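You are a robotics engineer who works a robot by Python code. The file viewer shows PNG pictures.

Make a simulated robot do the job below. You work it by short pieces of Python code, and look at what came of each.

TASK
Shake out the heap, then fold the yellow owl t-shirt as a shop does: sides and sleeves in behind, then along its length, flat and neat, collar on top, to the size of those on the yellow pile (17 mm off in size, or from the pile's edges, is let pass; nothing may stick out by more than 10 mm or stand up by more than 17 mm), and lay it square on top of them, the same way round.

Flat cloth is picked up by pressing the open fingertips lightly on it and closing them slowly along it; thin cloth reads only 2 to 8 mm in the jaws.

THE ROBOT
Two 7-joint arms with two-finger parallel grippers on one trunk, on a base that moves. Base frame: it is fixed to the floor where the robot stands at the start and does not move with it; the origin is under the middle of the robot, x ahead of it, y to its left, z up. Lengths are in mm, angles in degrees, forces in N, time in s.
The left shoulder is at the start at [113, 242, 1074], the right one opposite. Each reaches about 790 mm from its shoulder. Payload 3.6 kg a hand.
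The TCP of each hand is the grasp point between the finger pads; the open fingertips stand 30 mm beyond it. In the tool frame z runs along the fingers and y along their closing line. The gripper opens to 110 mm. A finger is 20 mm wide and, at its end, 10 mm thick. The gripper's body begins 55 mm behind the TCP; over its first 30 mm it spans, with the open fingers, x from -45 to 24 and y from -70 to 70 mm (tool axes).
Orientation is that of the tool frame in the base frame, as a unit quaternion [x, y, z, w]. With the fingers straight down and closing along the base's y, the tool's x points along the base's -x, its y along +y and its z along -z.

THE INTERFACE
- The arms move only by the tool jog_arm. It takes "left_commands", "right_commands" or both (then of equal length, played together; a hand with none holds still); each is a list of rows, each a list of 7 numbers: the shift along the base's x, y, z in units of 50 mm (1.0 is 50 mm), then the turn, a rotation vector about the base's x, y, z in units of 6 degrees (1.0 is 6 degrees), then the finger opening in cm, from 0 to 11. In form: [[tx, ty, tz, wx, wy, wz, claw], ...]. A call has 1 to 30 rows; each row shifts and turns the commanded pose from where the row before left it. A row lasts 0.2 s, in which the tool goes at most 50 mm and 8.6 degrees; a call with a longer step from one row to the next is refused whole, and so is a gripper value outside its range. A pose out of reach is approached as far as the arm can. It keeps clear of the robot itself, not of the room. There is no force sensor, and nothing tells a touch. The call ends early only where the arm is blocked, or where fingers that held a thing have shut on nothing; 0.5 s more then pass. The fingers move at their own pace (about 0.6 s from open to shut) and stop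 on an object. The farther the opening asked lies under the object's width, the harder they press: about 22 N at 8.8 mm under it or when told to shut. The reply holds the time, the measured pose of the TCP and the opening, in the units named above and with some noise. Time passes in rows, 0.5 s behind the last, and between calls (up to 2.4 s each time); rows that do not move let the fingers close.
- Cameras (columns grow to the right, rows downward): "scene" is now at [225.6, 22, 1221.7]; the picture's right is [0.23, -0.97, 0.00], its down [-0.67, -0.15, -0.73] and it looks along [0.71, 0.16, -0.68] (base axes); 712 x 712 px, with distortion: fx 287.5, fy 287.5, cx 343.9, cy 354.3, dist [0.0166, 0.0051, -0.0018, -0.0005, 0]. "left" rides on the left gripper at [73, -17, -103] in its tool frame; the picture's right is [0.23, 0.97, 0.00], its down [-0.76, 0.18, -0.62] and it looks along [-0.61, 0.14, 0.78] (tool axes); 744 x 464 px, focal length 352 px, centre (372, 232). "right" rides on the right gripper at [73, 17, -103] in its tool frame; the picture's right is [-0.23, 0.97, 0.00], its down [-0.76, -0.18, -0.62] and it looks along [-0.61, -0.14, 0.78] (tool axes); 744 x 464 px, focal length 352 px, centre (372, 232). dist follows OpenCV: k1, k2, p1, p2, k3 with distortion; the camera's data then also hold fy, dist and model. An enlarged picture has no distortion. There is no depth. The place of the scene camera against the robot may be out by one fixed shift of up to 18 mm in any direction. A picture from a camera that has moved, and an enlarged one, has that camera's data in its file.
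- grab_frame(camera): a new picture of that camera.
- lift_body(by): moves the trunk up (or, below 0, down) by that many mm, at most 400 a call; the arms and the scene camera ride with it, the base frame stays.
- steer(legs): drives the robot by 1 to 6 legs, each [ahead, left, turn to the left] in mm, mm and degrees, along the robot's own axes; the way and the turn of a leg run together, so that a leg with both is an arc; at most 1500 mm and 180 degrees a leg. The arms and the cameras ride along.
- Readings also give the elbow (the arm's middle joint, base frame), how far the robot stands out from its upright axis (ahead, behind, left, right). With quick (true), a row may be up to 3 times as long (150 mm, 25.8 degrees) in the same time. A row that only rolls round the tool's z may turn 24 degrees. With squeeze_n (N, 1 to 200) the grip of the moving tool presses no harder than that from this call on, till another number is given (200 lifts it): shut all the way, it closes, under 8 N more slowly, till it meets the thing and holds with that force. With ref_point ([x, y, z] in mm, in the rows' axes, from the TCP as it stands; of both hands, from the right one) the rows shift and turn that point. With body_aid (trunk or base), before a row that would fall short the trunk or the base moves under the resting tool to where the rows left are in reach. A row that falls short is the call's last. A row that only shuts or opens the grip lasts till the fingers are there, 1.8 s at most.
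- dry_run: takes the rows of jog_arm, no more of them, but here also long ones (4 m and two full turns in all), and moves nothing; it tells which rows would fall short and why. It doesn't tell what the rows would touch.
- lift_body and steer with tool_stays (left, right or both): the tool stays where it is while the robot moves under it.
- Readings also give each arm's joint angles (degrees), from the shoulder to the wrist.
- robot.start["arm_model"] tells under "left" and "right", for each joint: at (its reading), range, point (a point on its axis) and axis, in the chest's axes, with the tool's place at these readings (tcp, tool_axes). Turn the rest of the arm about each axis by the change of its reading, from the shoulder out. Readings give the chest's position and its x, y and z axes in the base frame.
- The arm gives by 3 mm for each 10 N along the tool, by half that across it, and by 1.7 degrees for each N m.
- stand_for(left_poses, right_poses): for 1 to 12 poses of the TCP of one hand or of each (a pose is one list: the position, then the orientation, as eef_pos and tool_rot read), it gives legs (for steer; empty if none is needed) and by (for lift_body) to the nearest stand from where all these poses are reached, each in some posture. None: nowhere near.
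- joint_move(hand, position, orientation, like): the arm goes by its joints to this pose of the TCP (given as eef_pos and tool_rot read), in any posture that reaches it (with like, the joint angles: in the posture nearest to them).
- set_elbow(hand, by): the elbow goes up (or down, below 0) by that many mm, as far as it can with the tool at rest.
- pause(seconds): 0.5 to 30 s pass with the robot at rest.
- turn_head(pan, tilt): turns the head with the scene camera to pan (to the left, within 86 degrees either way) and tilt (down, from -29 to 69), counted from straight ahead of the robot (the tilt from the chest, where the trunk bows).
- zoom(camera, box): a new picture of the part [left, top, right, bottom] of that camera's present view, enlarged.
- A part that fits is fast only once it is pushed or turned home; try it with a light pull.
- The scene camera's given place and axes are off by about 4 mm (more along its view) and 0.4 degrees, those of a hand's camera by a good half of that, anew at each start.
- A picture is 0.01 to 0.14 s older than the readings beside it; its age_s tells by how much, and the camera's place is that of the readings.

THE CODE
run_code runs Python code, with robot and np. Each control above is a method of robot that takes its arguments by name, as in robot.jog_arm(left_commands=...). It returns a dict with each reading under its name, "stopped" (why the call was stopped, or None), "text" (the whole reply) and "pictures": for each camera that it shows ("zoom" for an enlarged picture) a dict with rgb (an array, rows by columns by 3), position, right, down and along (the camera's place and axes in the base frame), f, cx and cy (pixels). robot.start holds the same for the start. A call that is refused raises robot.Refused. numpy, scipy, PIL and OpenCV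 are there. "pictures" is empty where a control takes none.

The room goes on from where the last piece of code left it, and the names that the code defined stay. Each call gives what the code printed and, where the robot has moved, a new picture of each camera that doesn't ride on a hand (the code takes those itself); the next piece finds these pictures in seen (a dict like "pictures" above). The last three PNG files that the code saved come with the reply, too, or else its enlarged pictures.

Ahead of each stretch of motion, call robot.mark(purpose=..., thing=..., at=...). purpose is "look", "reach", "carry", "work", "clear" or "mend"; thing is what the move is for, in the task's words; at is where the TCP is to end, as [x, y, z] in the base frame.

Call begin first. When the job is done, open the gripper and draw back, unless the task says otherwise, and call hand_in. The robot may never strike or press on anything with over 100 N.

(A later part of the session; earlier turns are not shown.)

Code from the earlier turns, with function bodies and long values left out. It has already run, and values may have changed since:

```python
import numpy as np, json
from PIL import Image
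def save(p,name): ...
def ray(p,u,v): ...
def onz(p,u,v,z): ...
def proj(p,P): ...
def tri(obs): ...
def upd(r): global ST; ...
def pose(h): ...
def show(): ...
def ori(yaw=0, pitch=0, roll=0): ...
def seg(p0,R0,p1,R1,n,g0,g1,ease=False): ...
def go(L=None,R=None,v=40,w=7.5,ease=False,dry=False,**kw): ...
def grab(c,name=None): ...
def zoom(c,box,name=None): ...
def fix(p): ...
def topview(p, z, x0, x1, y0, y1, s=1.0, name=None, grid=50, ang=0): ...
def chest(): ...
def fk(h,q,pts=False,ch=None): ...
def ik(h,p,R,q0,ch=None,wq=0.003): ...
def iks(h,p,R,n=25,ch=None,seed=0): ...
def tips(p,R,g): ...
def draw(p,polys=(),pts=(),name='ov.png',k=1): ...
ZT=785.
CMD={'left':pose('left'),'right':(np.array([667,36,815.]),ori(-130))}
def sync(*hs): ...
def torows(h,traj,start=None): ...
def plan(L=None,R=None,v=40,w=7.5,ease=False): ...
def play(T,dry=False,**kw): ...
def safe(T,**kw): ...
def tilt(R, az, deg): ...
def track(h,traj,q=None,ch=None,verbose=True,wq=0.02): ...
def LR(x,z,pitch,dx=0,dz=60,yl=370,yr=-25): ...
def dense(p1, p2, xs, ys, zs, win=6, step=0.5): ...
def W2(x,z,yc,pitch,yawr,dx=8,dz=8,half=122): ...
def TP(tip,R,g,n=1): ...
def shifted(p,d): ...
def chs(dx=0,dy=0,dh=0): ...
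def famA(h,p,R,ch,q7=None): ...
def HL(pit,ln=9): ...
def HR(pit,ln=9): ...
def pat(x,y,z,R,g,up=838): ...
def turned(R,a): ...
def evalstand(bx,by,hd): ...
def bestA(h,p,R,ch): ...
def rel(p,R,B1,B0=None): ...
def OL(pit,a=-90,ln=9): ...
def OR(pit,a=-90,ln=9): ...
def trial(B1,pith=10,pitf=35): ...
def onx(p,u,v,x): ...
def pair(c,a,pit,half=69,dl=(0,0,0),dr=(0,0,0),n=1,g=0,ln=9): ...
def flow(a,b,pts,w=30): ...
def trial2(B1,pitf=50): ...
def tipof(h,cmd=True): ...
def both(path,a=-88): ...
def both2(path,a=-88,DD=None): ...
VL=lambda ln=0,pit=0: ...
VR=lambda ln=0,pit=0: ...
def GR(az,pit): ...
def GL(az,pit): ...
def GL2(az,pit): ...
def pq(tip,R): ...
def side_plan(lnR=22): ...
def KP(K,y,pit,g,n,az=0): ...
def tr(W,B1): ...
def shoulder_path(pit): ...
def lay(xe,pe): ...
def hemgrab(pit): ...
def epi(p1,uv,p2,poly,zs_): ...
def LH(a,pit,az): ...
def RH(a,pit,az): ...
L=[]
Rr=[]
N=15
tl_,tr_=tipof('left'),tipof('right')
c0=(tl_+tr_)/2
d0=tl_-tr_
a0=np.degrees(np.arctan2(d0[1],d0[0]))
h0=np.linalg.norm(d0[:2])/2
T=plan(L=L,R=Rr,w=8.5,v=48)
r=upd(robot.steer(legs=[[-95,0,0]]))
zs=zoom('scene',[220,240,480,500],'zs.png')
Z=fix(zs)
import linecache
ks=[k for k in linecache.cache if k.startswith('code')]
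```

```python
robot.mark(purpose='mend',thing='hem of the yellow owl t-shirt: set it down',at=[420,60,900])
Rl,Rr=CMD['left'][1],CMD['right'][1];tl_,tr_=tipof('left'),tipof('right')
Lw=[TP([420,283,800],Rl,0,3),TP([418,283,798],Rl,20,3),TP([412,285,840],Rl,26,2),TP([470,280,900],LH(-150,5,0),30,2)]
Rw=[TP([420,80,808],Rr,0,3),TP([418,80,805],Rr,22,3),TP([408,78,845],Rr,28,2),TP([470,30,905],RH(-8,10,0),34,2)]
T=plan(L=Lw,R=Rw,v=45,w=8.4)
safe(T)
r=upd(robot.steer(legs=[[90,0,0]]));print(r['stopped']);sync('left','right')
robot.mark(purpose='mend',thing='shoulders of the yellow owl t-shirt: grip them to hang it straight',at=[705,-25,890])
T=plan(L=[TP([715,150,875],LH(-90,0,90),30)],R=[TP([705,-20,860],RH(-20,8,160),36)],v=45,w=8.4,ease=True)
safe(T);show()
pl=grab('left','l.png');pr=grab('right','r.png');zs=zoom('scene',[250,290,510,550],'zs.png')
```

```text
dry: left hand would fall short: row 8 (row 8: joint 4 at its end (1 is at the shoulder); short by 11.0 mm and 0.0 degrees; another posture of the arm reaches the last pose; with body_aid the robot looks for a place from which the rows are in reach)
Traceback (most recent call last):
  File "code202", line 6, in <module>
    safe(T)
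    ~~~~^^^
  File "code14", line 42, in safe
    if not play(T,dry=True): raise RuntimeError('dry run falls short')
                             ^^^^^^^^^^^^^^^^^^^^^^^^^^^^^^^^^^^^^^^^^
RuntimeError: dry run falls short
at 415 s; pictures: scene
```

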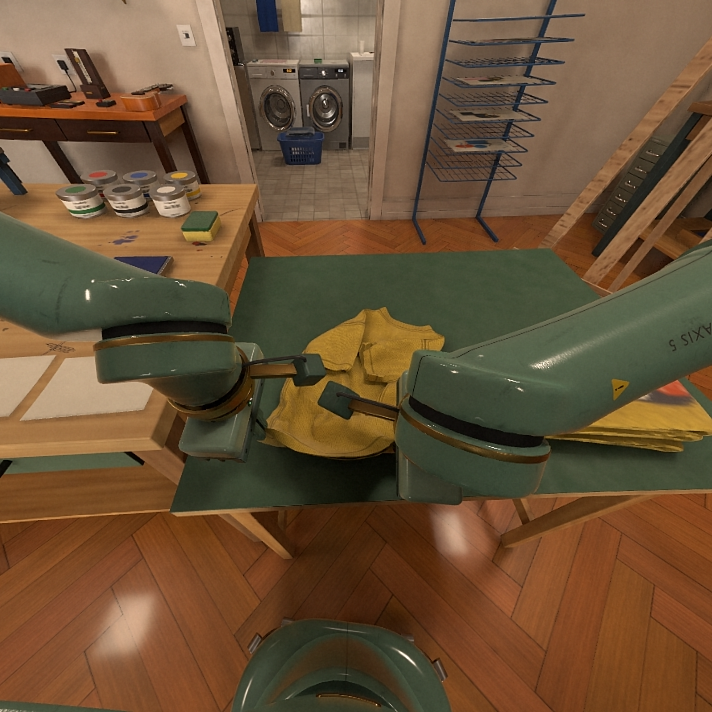

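```python
Lw=[TP([424,283,800],LH(-178,6,0),0,3),TP([422,283,798],LH(-178,6,0),20,3),TP([426,285,845],LH(-176,2,0),26,2),TP([490,275,900],LH(-150,0,0),30,2)]
Rw=[TP([422,80,808],Rr,0,3),TP([420,80,805],Rr,22,3),TP([414,78,848],RH(0,16,0),28,2),TP([490,30,905],RH(-8,8,0),34,2)]
T=plan(L=Lw,R=Rw,v=45,w=8.4)
safe(T)
r=upd(robot.steer(legs=[[90,0,0]]));print(r['stopped']);sync('left','right')
robot.mark(purpose='mend',thing='shoulders of the yellow owl t-shirt: grip them to hang it straight',at=[705,-25,890])
T=plan(L=[TP([700,165,880],LH(-90,0,90),30)],R=[TP([705,-25,862],RH(-20,8,160),36)],v=45,w=8.4,ease=True)
safe(T);show()
pl=grab('left','l.png');pr=grab('right','r.png');zs=zoom('scene',[250,290,510,550],'zs.png')
```

```text
dry: every row is in reach
None
dry: every row is in reach
left [699.5 165.  910. ] z [-0.  0. -1.] y [-0. -1. -0.] w 29.8 elb [553.1, 413.1, 1132.8] q [118.0, 10.2, -103.5, 77.8, -105.5, 98.7, 34.8]
right [708.3 -27.1 892. ] z [-0.13  0.05 -0.99] y [ 0.93 -0.34 -0.14] w 36.6 elb [526.0, -238.9, 1093.0] q [110.4, 32.0, -96.4, 82.5, -112.4, 108.9, -55.2]
t 422.0 base [135.5, 143.2, -0.2] chest [228.4, 143.7, 1076.7] head [5.0, 48.0]
at 422 s; pictures: scene, l.png, r.png, zs.png
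```

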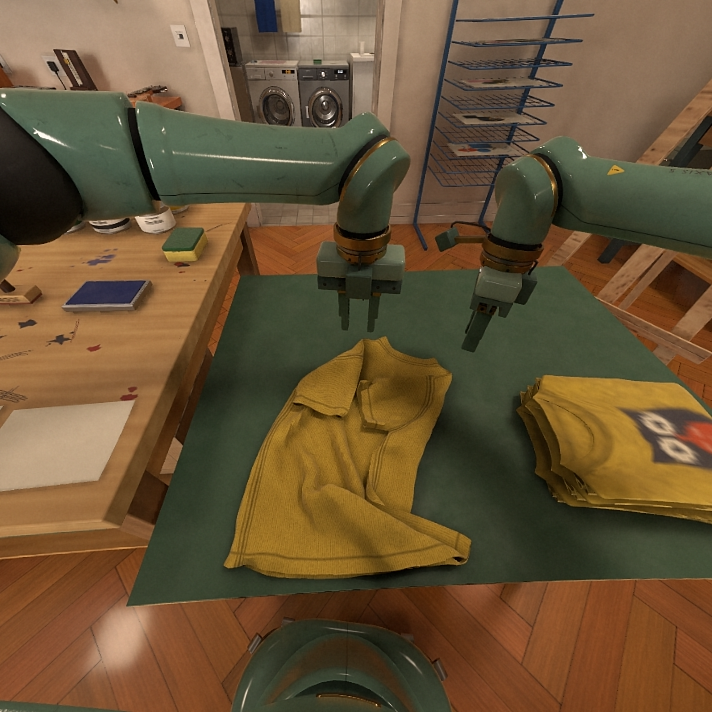

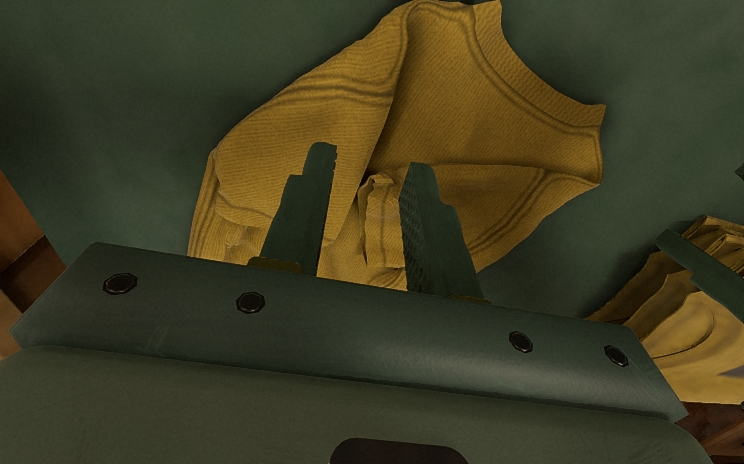

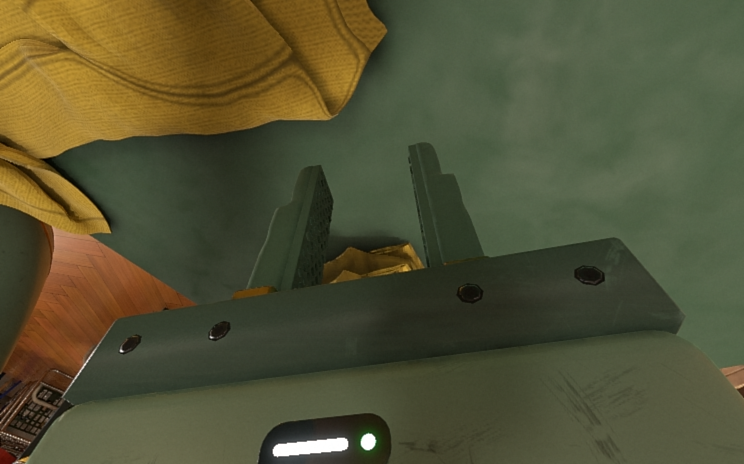

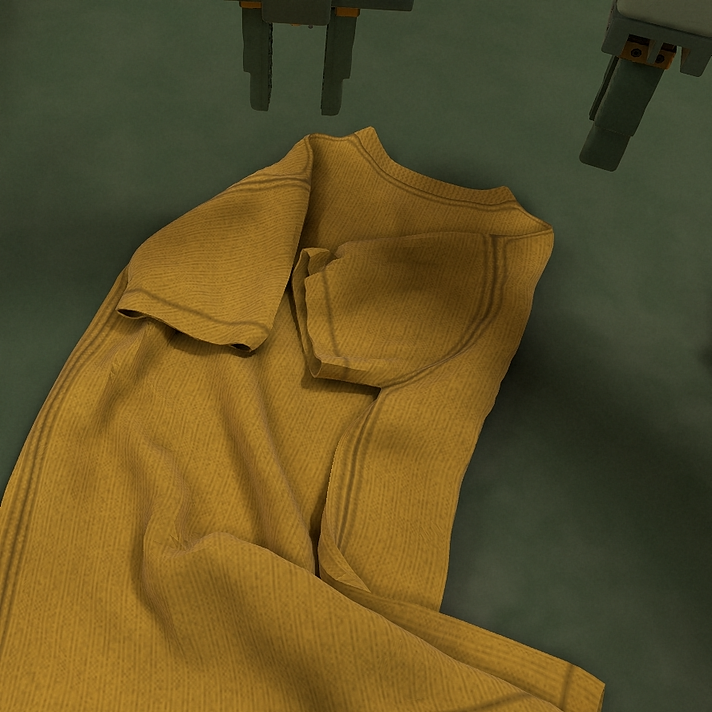

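```python
ps=grab('scene');zs=zoom('scene',[190,300,500,610],'zs.png');Z=fix(zs);topview(Z,793,340,840,-80,360,1.8,'top.png',grid=50)
```

```text
at 422 s; pictures: zs.png, top.png
```

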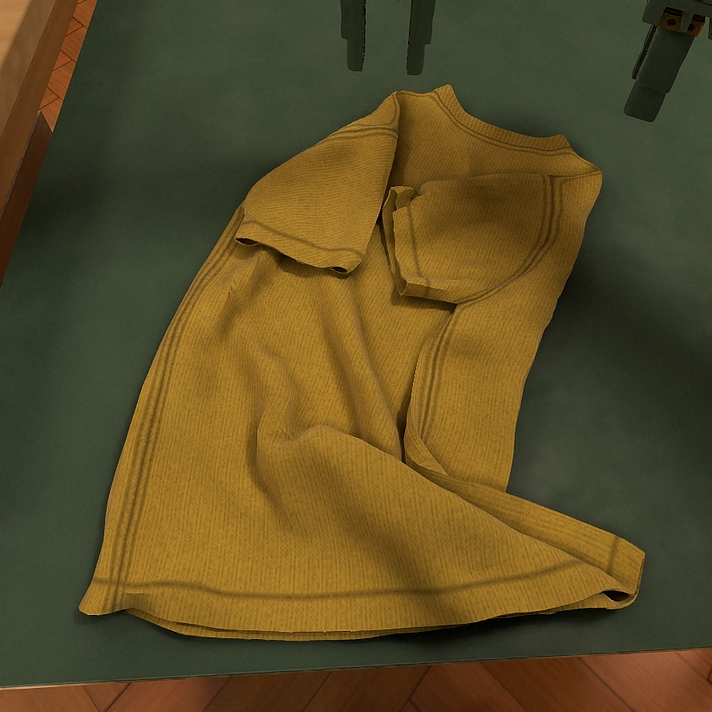

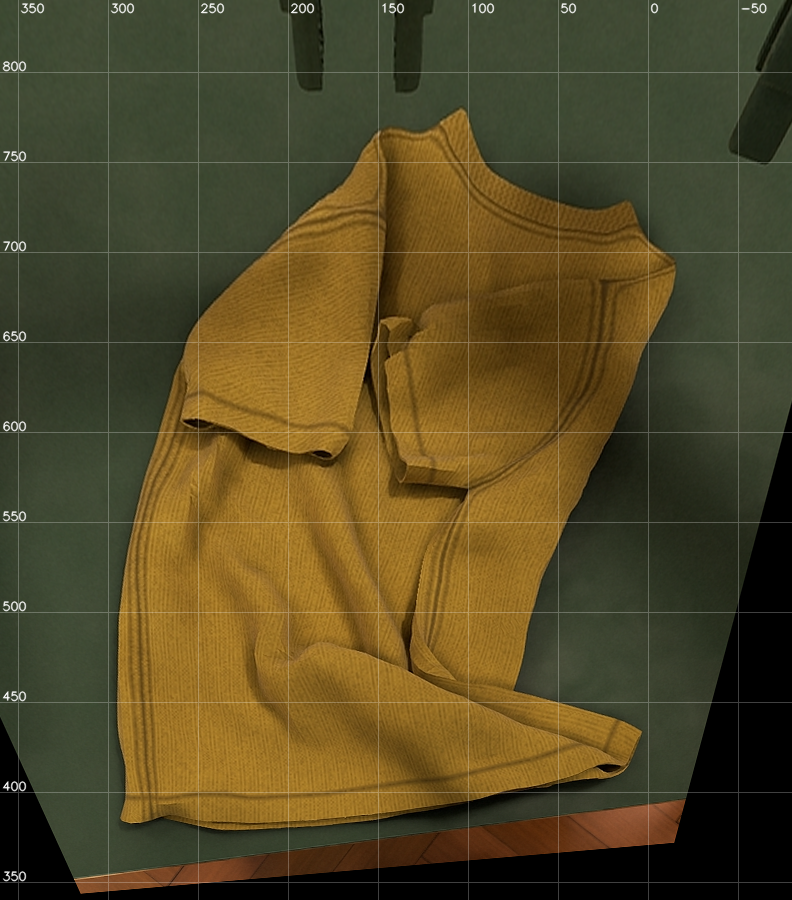

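```python
zl=zoom('left',[270,0,620,220],'zl.png');zr=zoom('right',[200,0,440,150],'zr.png')
print('seam end',tri([(Z,397,133),(pl,393,92)]),'crease corner L',tri([(Z,397,91),(pl,415,2)]))
print('R corner',tri([(Z,602,171),(pr,332,118)]),tri([(Z,602,171),(pl,601,184)]),'R tip',tri([(Z,562,135),(pr,388,31)]),tri([(Z,562,135),(pl,606,105)]))
print('R flap seam',tri([(Z,551,176),(pr,294,55)]),tri([(Z,551,176),(pl,543,170)]))
d=dense(Z,pl,[700,720,740],[110,130,165,185],np.arange(784,830,1.0),win=7,step=.6);print(np.round(d,2))
```

```text
seam end (array([712.4, 150.2, 798.3]), [4.2, 4.2]) crease corner L (array([758.6, 151.6, 800.4]), [3.7, 3.7])
R corner (array([680.4,  -9.4, 806.7]), [1.1, 1.1]) (array([684.4, -10. , 798.3]), [4.0, 4.0]) R tip (array([727.1,  10.4, 793.2]), [0.2, 0.2]) (array([732. ,  11.6, 784.4]), [4.1, 4.1])
R flap seam (array([679.6,  26.6, 797.8]), [0.8, 0.8]) (array([682.1,  29. , 790.4]), [5.6, 5.6])
[[[5.60e-01 7.86e+02]
  [2.50e-01 7.86e+02]
  [3.50e-01 8.05e+02]
  [5.80e-01 8.01e+02]]

 [[2.10e-01 7.89e+02]
  [3.30e-01 7.88e+02]
  [2.70e-01 8.00e+02]
  [4.00e-01 7.91e+02]]

 [[1.20e-01 7.85e+02]
  [1.70e-01 7.97e+02]
  [4.80e-01 7.85e+02]
  [8.40e-01 7.90e+02]]]
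at 422 s; pictures: zl.png, zr.png
```

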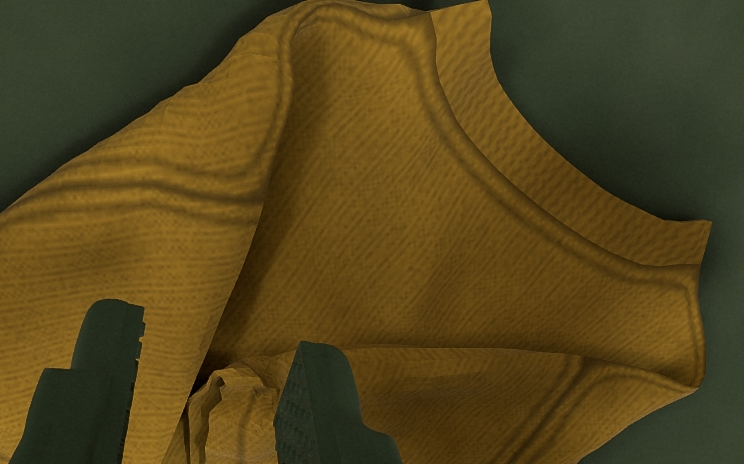

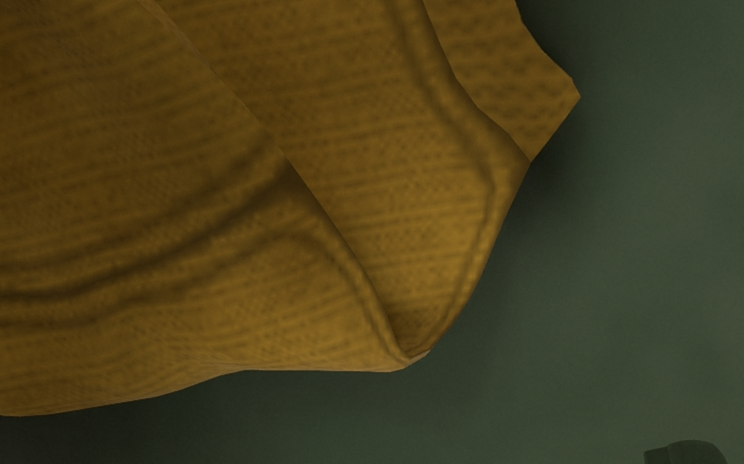

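```python
RLg=LH(-90,12,90);RRg=RH(-27,8,153)
Lw=[TP([711,157,810],RLg,30,3),TP([711,158,793],RLg,30,2),TP([711,158,793],RLg,30,1),TP([711,171,793.5],RLg,12,5),TP([711,171,793.5],RLg,0,2),TP([711,171,793.5],RLg,0,2),TP([718,180,835],RLg,0,3)]
Rw=[TP([685,4,812],RRg,42,3),TP([684,4.6,788],RRg,42,2),TP([684,4.6,788],RRg,42,1),TP([671,11,785.5],RRg,12,5),TP([671,11,785.5],RRg,0,2),TP([671,11,785.5],RRg,0,2),TP([675,11,825],RRg,0,3)]
safe(plan(L=Lw,R=Rw));show()
pl=grab('left','l.png');pr=grab('right','r.png');zs=zoom('scene',[290,280,500,490],'zs.png')
```

```text
dry: every row is in reach
left [717.6 173.4 864.1] z [-0.    0.21 -0.98] y [-0.   -0.98 -0.21] w 2.5 elb [556.1, 364.0, 1119.1] q [116.1, 1.1, -112.7, 66.7, -108.4, 102.5, 29.9]
right [677.9   8.8 854.6] z [-0.12  0.06 -0.99] y [ 0.88 -0.45 -0.14] w 6.5 elb [529.0, -234.7, 1067.1] q [104.8, 31.2, -94.3, 90.5, -115.1, 103.9, -37.0]
t 427.0 base [135.5, 143.1, -0.2] chest [228.7, 143.6, 1076.6] head [5.0, 48.0]
at 427 s; pictures: scene, l.png, r.png, zs.png
```

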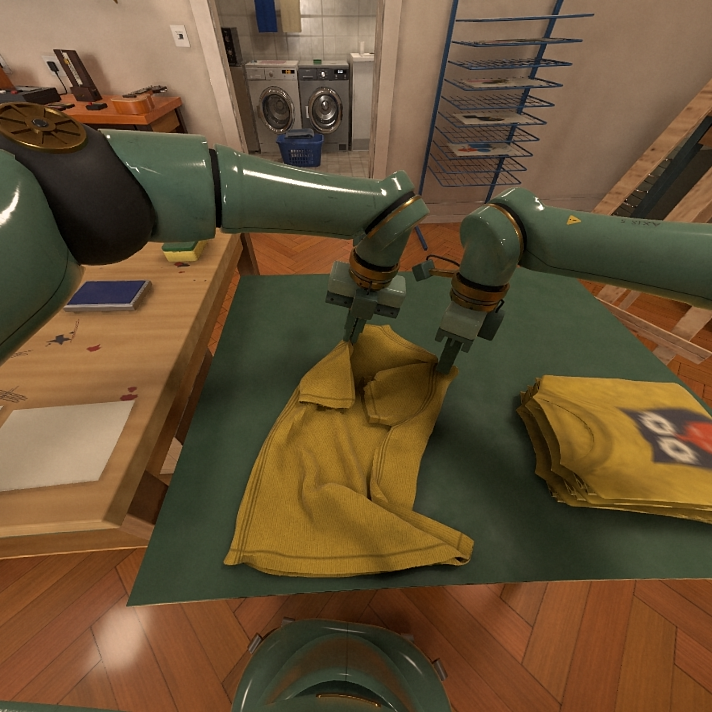

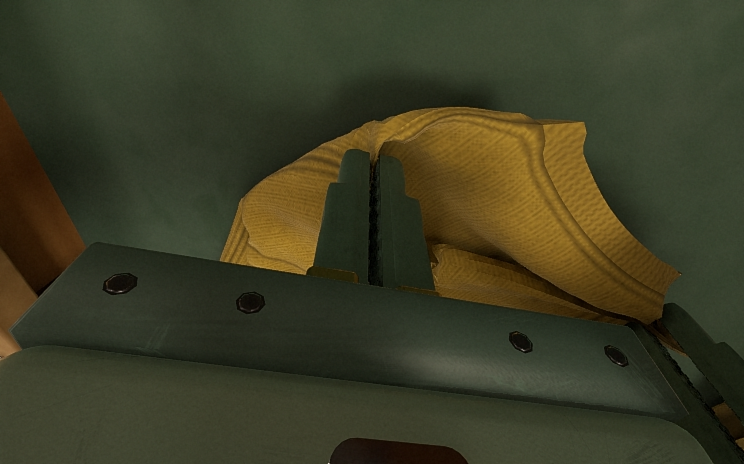

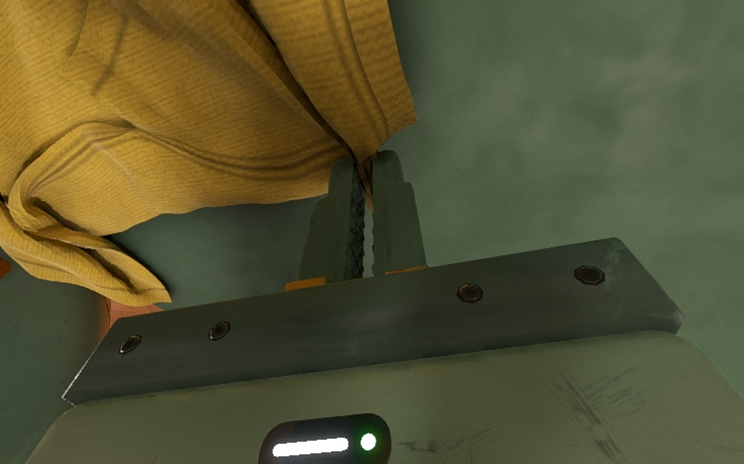

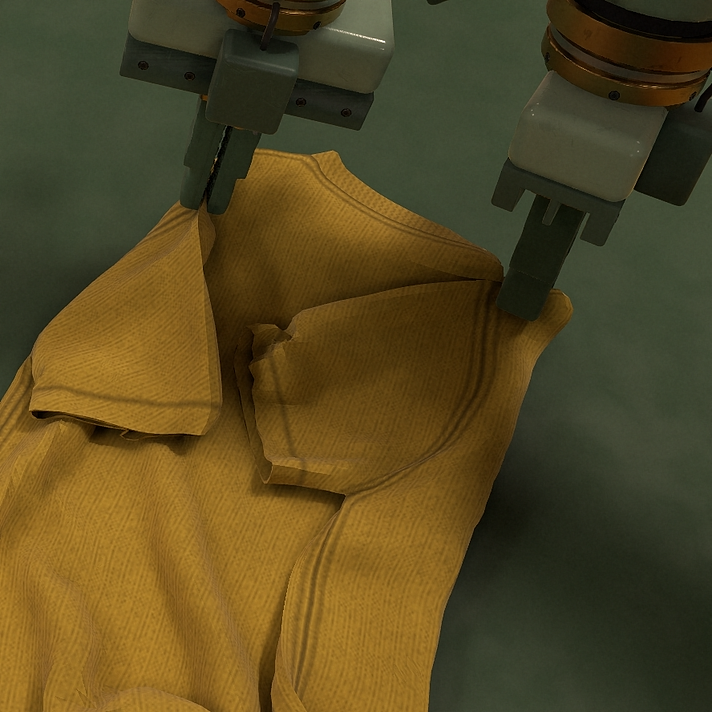

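```python
robot.mark(purpose='mend',thing='yellow owl t-shirt: hang it straight',at=[510,72,1250])
def LW(a,ln,pit): return tilt(tilt(turned(HL(0,0),a),-90,ln),0,pit)
def RW(a,ln,pit): return tilt(tilt(turned(HR(0,0),a),90,ln),0,pit)
Lw=[TP([722,208,885],LW(-120,0,0),0,3),TP([672,250,970],LW(-160,10,0),0,4),TP([590,266,1080],LW(-180,16,3),0,4),TP([510,268,1195],LW(-180,18,8),0,5)]
Rw=[TP([685,22,890],RW(-18,2,-3),0,3),TP([662,55,990],RW(-6,3,0),0,4),TP([590,70,1105],RW(0,4,3),0,4),TP([510,72,1222],RW(0,4,8),0,5)]
T=plan(L=Lw,R=Rw,v=40,w=8.4);safe(T);show()
pl=grab('left','l.png');pr=grab('right','r.png')
```

```text
dry: every row is in reach
left [ 505.6  278.2 1223.3] z [ 0.13 -0.31 -0.94] y [-0.99  0.   -0.14] w 2.5 elb [406.0, 577.9, 1260.9] q [154.4, 43.3, -82.4, 106.2, -83.2, 117.8, -54.6]
right [ 505.5   70.3 1251.3] z [ 0.14  0.07 -0.99] y [ 0.99 -0.    0.14] w 6.5 elb [430.9, -196.0, 1304.9] q [155.9, 23.4, -80.1, 91.3, -99.0, 138.3, -62.0]
t 431.3 base [135.4, 143.2, -0.2] chest [228.6, 143.9, 1076.6] head [5.0, 48.0]
at 432 s; pictures: scene, l.png, r.png
```

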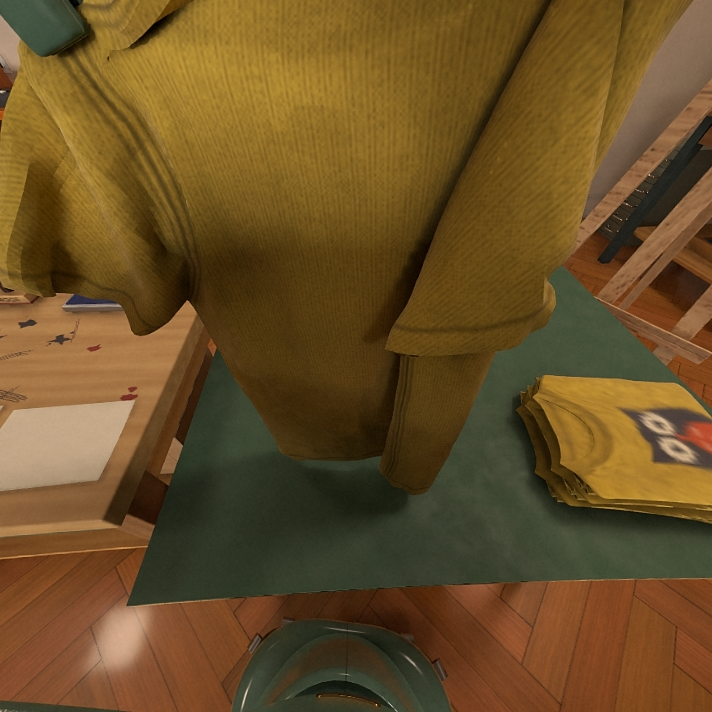

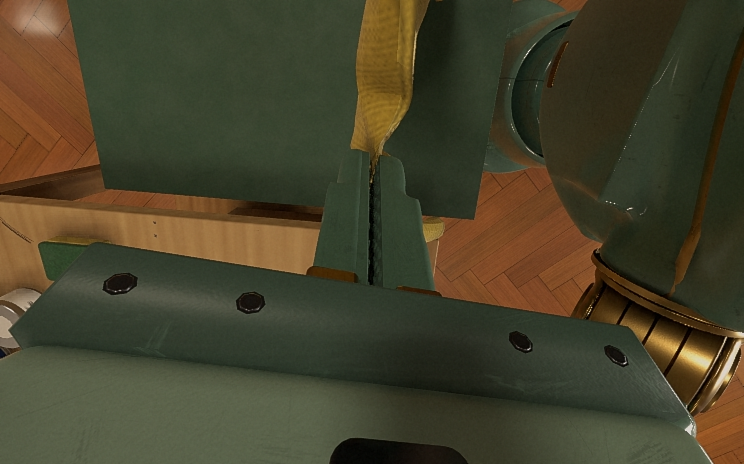

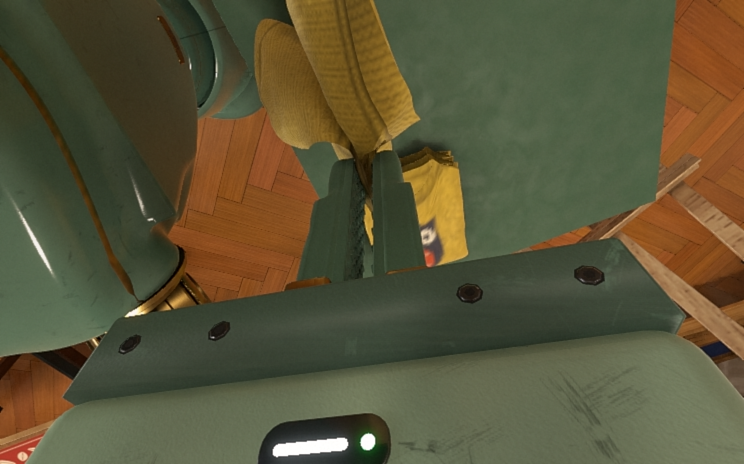

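```python
import linecache
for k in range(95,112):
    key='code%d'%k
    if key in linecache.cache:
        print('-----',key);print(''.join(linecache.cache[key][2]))
p=grab('scene','s.png');show()
```

```text
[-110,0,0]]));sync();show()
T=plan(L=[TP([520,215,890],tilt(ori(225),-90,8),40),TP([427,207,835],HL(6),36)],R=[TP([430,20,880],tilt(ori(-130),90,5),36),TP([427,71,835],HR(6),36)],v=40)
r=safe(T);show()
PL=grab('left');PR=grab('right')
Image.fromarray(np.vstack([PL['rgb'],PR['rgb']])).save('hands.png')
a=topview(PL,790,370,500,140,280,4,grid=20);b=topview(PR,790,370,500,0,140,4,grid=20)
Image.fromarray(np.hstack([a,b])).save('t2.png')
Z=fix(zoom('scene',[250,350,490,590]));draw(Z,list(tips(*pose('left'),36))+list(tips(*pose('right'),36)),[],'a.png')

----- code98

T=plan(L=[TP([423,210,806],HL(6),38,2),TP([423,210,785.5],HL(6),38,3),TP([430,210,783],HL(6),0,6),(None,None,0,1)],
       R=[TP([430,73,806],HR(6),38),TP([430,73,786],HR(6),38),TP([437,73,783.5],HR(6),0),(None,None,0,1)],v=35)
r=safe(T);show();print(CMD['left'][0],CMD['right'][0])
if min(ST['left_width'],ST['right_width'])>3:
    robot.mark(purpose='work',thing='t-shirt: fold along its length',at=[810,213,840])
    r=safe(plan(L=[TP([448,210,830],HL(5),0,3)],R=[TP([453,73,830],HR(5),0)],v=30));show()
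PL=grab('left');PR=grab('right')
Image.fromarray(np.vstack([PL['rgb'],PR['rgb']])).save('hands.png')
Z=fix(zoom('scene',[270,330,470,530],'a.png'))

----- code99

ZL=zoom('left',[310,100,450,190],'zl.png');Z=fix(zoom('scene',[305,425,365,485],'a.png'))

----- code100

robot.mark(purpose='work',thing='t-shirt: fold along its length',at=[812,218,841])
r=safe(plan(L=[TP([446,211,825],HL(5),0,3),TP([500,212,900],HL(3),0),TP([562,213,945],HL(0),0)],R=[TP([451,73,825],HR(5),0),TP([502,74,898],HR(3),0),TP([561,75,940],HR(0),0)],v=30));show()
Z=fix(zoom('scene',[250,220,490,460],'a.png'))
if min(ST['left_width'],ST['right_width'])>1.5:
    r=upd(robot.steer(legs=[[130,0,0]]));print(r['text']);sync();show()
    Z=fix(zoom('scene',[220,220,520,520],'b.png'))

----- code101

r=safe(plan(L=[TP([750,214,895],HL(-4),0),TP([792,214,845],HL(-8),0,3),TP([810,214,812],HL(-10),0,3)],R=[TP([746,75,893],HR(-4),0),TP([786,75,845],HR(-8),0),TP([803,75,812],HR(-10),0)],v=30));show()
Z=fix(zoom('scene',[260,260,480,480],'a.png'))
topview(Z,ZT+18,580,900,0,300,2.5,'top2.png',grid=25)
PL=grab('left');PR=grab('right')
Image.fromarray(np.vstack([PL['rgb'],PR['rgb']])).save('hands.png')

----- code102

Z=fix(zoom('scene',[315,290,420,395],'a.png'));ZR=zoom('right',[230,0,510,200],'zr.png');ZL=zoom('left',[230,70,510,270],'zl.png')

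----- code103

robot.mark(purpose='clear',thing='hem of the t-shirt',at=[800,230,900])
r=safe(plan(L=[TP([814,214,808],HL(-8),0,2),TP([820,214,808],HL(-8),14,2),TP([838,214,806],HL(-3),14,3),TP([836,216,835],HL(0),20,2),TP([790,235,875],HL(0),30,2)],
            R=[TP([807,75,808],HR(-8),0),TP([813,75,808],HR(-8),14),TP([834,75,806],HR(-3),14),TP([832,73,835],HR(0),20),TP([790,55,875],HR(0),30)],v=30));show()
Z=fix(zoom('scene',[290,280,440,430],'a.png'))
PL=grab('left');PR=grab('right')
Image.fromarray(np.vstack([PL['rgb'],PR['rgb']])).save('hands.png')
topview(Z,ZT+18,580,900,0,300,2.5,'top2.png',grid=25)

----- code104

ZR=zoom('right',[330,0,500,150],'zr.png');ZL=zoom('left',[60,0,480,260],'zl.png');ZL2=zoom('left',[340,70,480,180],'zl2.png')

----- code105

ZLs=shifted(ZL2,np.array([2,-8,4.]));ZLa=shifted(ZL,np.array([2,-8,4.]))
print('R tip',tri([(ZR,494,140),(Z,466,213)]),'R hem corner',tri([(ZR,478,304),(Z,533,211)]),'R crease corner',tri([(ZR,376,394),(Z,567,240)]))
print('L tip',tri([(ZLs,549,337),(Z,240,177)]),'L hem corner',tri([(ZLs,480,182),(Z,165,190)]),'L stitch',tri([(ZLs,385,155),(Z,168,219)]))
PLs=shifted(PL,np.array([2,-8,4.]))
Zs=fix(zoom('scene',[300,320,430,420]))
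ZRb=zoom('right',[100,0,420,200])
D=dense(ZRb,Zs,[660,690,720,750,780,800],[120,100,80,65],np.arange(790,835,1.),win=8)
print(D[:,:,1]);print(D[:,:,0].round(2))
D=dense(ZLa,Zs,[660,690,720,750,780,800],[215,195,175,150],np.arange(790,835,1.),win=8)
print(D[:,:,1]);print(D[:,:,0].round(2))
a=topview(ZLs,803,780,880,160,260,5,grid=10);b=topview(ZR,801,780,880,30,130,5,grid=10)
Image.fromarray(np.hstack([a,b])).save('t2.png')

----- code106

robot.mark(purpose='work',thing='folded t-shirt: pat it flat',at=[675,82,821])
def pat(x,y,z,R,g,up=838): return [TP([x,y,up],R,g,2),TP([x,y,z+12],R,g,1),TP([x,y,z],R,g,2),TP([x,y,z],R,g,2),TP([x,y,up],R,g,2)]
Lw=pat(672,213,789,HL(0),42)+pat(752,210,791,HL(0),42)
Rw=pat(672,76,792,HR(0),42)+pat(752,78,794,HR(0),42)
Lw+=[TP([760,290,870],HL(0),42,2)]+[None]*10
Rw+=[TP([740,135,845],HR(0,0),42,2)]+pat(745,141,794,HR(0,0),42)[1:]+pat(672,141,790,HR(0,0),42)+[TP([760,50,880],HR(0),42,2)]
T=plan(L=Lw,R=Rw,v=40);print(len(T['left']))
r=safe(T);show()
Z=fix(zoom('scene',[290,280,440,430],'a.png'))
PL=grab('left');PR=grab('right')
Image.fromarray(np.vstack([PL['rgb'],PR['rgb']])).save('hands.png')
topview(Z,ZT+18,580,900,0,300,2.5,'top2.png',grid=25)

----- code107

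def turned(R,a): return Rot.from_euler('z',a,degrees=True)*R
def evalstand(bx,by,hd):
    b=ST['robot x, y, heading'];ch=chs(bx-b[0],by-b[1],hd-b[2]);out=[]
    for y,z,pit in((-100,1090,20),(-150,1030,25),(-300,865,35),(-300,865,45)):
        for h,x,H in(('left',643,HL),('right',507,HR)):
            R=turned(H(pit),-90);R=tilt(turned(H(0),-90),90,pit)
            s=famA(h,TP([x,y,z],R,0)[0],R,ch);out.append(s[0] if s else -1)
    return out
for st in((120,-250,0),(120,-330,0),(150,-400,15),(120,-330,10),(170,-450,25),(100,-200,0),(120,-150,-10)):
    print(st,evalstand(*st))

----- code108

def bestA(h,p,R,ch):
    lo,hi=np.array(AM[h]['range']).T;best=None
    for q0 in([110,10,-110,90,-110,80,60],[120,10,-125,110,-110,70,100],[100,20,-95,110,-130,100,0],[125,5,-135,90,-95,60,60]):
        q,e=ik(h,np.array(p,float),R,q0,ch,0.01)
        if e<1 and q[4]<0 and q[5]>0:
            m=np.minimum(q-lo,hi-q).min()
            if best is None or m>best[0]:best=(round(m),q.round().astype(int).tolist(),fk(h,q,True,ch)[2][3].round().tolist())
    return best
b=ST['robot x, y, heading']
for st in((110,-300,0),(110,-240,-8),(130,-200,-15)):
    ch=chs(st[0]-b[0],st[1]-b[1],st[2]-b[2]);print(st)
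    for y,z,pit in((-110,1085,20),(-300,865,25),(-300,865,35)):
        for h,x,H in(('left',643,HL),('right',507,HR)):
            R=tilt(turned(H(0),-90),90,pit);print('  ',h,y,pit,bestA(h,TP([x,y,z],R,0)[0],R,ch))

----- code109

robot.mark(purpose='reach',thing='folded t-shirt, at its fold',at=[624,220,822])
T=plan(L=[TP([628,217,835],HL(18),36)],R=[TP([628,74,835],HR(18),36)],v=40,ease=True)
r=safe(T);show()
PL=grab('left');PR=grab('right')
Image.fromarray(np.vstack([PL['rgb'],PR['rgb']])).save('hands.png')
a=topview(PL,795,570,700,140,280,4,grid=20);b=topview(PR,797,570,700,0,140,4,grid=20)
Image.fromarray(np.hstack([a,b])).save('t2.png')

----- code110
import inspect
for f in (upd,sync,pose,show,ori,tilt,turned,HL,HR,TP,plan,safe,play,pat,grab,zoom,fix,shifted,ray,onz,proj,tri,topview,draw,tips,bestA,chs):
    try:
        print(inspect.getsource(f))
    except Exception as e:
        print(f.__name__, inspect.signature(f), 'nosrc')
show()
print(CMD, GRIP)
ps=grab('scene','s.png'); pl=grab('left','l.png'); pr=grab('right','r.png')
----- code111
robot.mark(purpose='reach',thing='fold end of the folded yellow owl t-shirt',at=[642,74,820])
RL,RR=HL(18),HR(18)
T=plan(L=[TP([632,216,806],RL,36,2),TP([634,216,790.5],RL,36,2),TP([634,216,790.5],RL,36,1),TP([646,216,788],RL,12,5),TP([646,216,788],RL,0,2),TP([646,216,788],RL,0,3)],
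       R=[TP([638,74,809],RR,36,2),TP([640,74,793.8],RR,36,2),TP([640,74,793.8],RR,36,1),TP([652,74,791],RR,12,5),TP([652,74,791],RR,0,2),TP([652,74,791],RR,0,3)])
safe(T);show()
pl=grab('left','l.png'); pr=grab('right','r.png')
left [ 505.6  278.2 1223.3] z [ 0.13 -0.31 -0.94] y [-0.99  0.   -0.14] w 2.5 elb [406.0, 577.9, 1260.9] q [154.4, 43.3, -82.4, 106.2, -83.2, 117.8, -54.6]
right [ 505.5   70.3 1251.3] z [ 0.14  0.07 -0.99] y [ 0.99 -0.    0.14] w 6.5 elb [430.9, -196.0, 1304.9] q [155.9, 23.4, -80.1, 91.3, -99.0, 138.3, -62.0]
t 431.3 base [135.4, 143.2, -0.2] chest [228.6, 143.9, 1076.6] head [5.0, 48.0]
at 434 s; pictures: s.png
```

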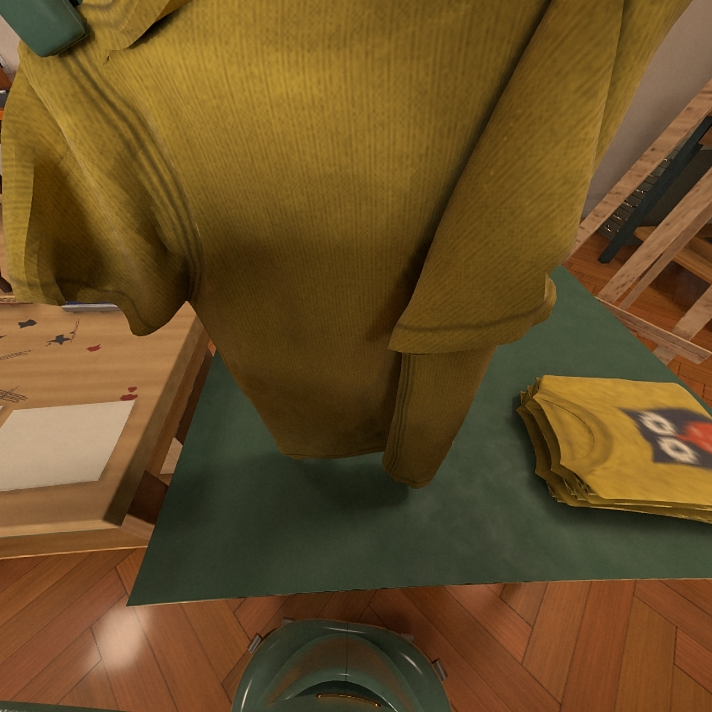

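```python
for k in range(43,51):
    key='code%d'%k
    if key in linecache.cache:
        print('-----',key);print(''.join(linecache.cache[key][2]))
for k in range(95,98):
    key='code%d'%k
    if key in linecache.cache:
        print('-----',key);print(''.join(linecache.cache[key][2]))
Z=fix(zoom('scene',[250,340,510,520],'a.png'))
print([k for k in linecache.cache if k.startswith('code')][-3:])
```

```text
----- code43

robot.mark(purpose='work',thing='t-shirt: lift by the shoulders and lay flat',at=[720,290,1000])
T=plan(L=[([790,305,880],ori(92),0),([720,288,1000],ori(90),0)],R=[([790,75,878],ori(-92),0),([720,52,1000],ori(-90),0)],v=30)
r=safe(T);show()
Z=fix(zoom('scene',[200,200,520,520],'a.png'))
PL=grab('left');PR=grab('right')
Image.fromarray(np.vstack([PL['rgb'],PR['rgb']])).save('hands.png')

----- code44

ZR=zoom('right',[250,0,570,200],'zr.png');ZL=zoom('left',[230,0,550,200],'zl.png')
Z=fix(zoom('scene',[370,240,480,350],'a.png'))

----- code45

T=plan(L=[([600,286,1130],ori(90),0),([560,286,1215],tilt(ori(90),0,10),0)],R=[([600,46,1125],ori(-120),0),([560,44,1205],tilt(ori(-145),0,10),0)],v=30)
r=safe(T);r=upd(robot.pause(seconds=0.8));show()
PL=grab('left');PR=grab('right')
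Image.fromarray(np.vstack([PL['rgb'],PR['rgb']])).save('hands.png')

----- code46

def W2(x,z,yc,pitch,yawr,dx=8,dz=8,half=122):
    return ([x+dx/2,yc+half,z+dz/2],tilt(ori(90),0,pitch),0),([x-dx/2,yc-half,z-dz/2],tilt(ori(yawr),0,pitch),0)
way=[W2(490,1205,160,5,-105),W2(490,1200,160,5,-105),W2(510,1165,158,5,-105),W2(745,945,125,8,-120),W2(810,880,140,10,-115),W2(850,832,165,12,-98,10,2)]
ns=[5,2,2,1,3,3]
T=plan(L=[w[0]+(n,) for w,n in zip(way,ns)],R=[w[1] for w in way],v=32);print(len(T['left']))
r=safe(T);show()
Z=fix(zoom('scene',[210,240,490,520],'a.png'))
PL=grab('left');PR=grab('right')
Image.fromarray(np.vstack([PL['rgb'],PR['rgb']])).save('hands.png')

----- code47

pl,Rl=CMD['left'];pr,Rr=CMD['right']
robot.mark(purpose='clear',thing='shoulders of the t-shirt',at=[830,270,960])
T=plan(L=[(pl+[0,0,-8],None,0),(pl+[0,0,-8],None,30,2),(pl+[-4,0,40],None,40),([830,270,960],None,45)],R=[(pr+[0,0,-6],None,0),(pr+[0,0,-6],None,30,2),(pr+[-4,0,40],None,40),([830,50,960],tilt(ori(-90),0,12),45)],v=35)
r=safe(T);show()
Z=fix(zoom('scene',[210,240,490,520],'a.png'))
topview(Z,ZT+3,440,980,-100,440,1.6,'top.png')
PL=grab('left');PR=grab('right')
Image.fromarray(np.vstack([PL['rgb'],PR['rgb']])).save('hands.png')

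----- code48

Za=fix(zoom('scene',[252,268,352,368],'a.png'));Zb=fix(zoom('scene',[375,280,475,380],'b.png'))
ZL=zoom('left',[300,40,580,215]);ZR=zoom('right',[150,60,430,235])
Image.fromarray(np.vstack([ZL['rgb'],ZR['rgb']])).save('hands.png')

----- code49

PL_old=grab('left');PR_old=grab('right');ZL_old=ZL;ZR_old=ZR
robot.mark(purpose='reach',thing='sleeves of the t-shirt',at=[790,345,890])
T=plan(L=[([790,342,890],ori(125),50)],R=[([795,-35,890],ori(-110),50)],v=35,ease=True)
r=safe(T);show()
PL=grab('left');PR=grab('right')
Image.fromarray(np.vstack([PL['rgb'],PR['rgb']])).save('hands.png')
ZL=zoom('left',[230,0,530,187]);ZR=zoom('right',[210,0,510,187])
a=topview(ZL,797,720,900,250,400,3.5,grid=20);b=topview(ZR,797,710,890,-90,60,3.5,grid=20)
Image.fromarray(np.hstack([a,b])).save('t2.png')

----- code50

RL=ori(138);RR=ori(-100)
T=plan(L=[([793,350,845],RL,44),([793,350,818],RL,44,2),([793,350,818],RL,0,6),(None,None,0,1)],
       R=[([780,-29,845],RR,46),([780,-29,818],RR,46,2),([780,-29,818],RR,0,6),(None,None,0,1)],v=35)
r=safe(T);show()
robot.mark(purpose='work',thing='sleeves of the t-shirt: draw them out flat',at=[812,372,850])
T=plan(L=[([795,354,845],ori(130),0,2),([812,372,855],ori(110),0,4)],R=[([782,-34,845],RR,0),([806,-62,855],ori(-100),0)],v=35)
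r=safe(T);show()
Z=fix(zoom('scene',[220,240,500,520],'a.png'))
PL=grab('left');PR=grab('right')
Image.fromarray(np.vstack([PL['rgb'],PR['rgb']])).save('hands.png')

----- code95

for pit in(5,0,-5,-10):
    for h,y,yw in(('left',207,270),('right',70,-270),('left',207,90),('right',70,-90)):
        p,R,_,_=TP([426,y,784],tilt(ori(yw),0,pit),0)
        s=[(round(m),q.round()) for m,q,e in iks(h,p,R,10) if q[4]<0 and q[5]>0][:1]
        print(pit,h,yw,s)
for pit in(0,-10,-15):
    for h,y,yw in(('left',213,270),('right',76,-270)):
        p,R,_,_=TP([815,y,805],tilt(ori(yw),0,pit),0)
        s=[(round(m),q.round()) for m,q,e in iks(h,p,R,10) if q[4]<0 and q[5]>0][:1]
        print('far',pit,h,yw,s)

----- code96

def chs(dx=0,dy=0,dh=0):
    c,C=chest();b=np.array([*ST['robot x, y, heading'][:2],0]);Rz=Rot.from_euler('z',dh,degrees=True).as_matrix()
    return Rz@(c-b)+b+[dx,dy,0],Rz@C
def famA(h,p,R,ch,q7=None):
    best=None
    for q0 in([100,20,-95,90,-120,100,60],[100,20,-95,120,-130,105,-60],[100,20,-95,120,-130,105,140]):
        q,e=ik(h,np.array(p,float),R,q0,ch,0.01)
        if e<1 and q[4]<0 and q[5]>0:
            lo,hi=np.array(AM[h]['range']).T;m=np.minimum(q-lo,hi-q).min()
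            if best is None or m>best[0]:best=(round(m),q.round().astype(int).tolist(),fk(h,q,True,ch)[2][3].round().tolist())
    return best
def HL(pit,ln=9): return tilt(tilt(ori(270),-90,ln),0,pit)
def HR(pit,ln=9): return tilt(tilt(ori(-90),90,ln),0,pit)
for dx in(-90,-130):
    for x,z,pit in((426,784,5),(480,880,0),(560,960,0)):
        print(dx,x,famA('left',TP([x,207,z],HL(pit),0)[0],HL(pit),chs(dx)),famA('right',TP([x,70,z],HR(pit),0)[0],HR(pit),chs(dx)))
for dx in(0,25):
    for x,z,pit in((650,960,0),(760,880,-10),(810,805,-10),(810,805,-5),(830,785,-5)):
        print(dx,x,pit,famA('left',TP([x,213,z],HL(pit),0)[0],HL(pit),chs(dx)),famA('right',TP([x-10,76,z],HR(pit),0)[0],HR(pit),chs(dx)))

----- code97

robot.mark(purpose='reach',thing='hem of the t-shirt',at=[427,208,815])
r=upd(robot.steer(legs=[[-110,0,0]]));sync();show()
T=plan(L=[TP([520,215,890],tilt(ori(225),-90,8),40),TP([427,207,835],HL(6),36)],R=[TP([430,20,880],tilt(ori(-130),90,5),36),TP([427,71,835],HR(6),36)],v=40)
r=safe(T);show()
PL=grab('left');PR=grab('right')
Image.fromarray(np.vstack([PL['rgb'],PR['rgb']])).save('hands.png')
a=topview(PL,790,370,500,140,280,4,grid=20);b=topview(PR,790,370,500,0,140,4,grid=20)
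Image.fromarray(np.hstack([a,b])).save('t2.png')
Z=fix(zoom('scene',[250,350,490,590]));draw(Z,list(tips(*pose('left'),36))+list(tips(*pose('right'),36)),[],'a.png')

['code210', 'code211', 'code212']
at 434 s; pictures: a.png
```

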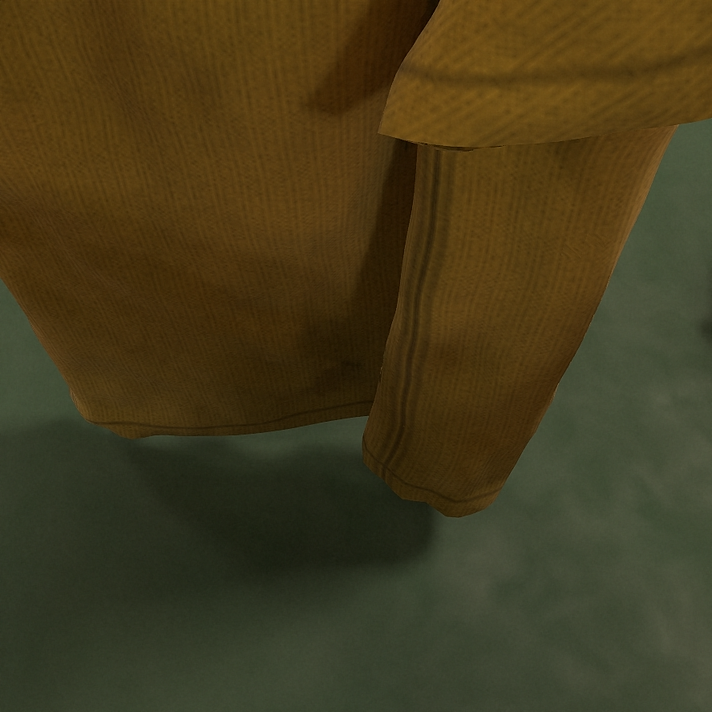

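```python
for z in(790,800,815): print(z,[onz(Z,*a,z).round(0)[:2] for a in[(85,420),(135,438),(360,415),(363,455),(455,517),(500,495)]])
sync('left','right');print(tipof('left'),tipof('right'))
def lay(x0,x1,pe):
    Rw=[TP([x0,72,1222],RW(0,4,4),0,2),TP([x0,72,1218],RW(0,4,4),0,3),TP([x0+28,72,1185],RW(0,4,5),0,2),TP([x1-105,72,925],RW(0,4,pe-4),0),TP([x1-30,72,845],RW(0,4,pe),0,3),TP([x1,72,800],RW(0,4,pe),0,3)]
    Lw=[TP([x0,268,1196],LW(-180,16,4),0),TP([x0,268,1192],LW(-180,16,4),0),TP([x0+28,268,1159],LW(-180,15,5),0),TP([x1-108,268,900],LW(-180,10,pe-4),0),TP([x1-44,268,825],LW(-180,8,pe-2),0),TP([x1-25,268,793],LW(-180,8,pe-2),0)]
    return plan(L=Lw,R=Rw,v=32)
for a in((470,870,14),(450,870,14),(470,890,16)):
    T=lay(*a);print(a,len(T['left']));play(T,dry=True)
```

```text
790 [array([521., 259.]), array([513., 230.]), array([536., 111.]), array([515., 110.]), array([488.,  64.]), array([500.,  41.])]
800 [array([517., 256.]), array([509., 228.]), array([532., 112.]), array([511., 111.]), array([484.,  66.]), array([497.,  43.])]
815 [array([510., 252.]), array([504., 225.]), array([525., 114.]), array([505., 112.]), array([479.,  69.]), array([491.,  47.])]
[ 509.58572702  268.950402   1195.04121522] [ 509.64142687   72.50502576 1221.66916395]
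(470, 870, 14) 26
dry: every row is in reach
(450, 870, 14) 27
dry: every row is in reach
(470, 890, 16) 27
dry: every row is in reach
at 434 s; pictures: scene
```

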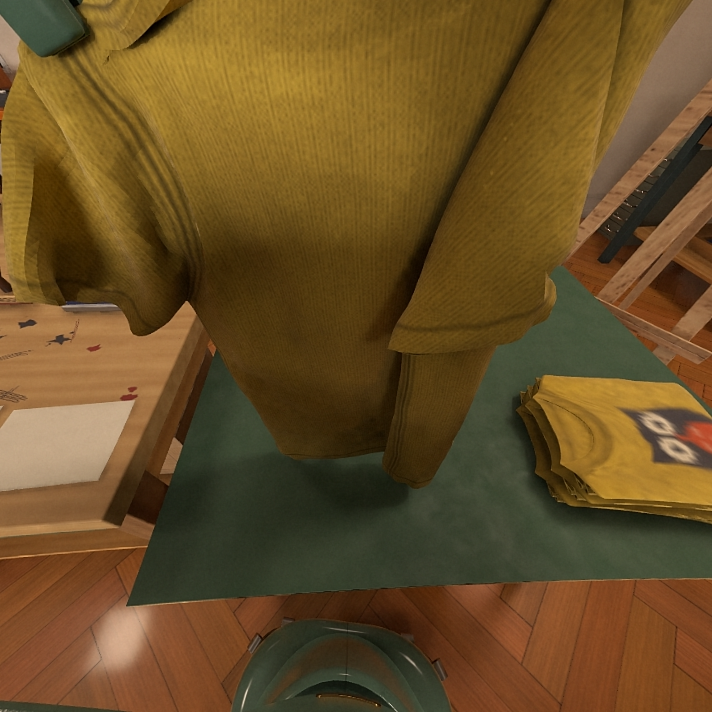

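```python
robot.mark(purpose='work',thing='yellow owl t-shirt: lay it flat, face down',at=[873,70,829])
T=lay(462,880,14)
r=safe(T);show()
Z=fix(zoom('scene',[210,240,490,520],'a.png'))
PL=grab('left');PR=grab('right')
Image.fromarray(np.vstack([PL['rgb'],PR['rgb']])).save('hands.png')
topview(Z,ZT+5,400,960,-80,440,1.6,'top.png')
```

```text
dry: every row is in reach
left [848.5 271.  821.7] z [ 0.2  -0.14 -0.97] y [-0.98 -0.   -0.21] w 2.5 elb [556.8, 432.0, 1052.8] q [103.0, 13.8, -100.8, 47.8, -105.7, 77.6, -79.0]
right [870.8  69.5 829.7] z [ 0.24  0.07 -0.97] y [ 0.97 -0.    0.24] w 6.5 elb [553.1, -36.9, 1042.1] q [100.2, -6.1, -92.8, 18.6, -115.8, 83.4, -89.2]
t 440.0 base [135.5, 143.1, -0.2] chest [228.4, 143.6, 1076.3] head [5.0, 48.0]
at 440 s; pictures: scene, a.png, hands.png, top.png
```

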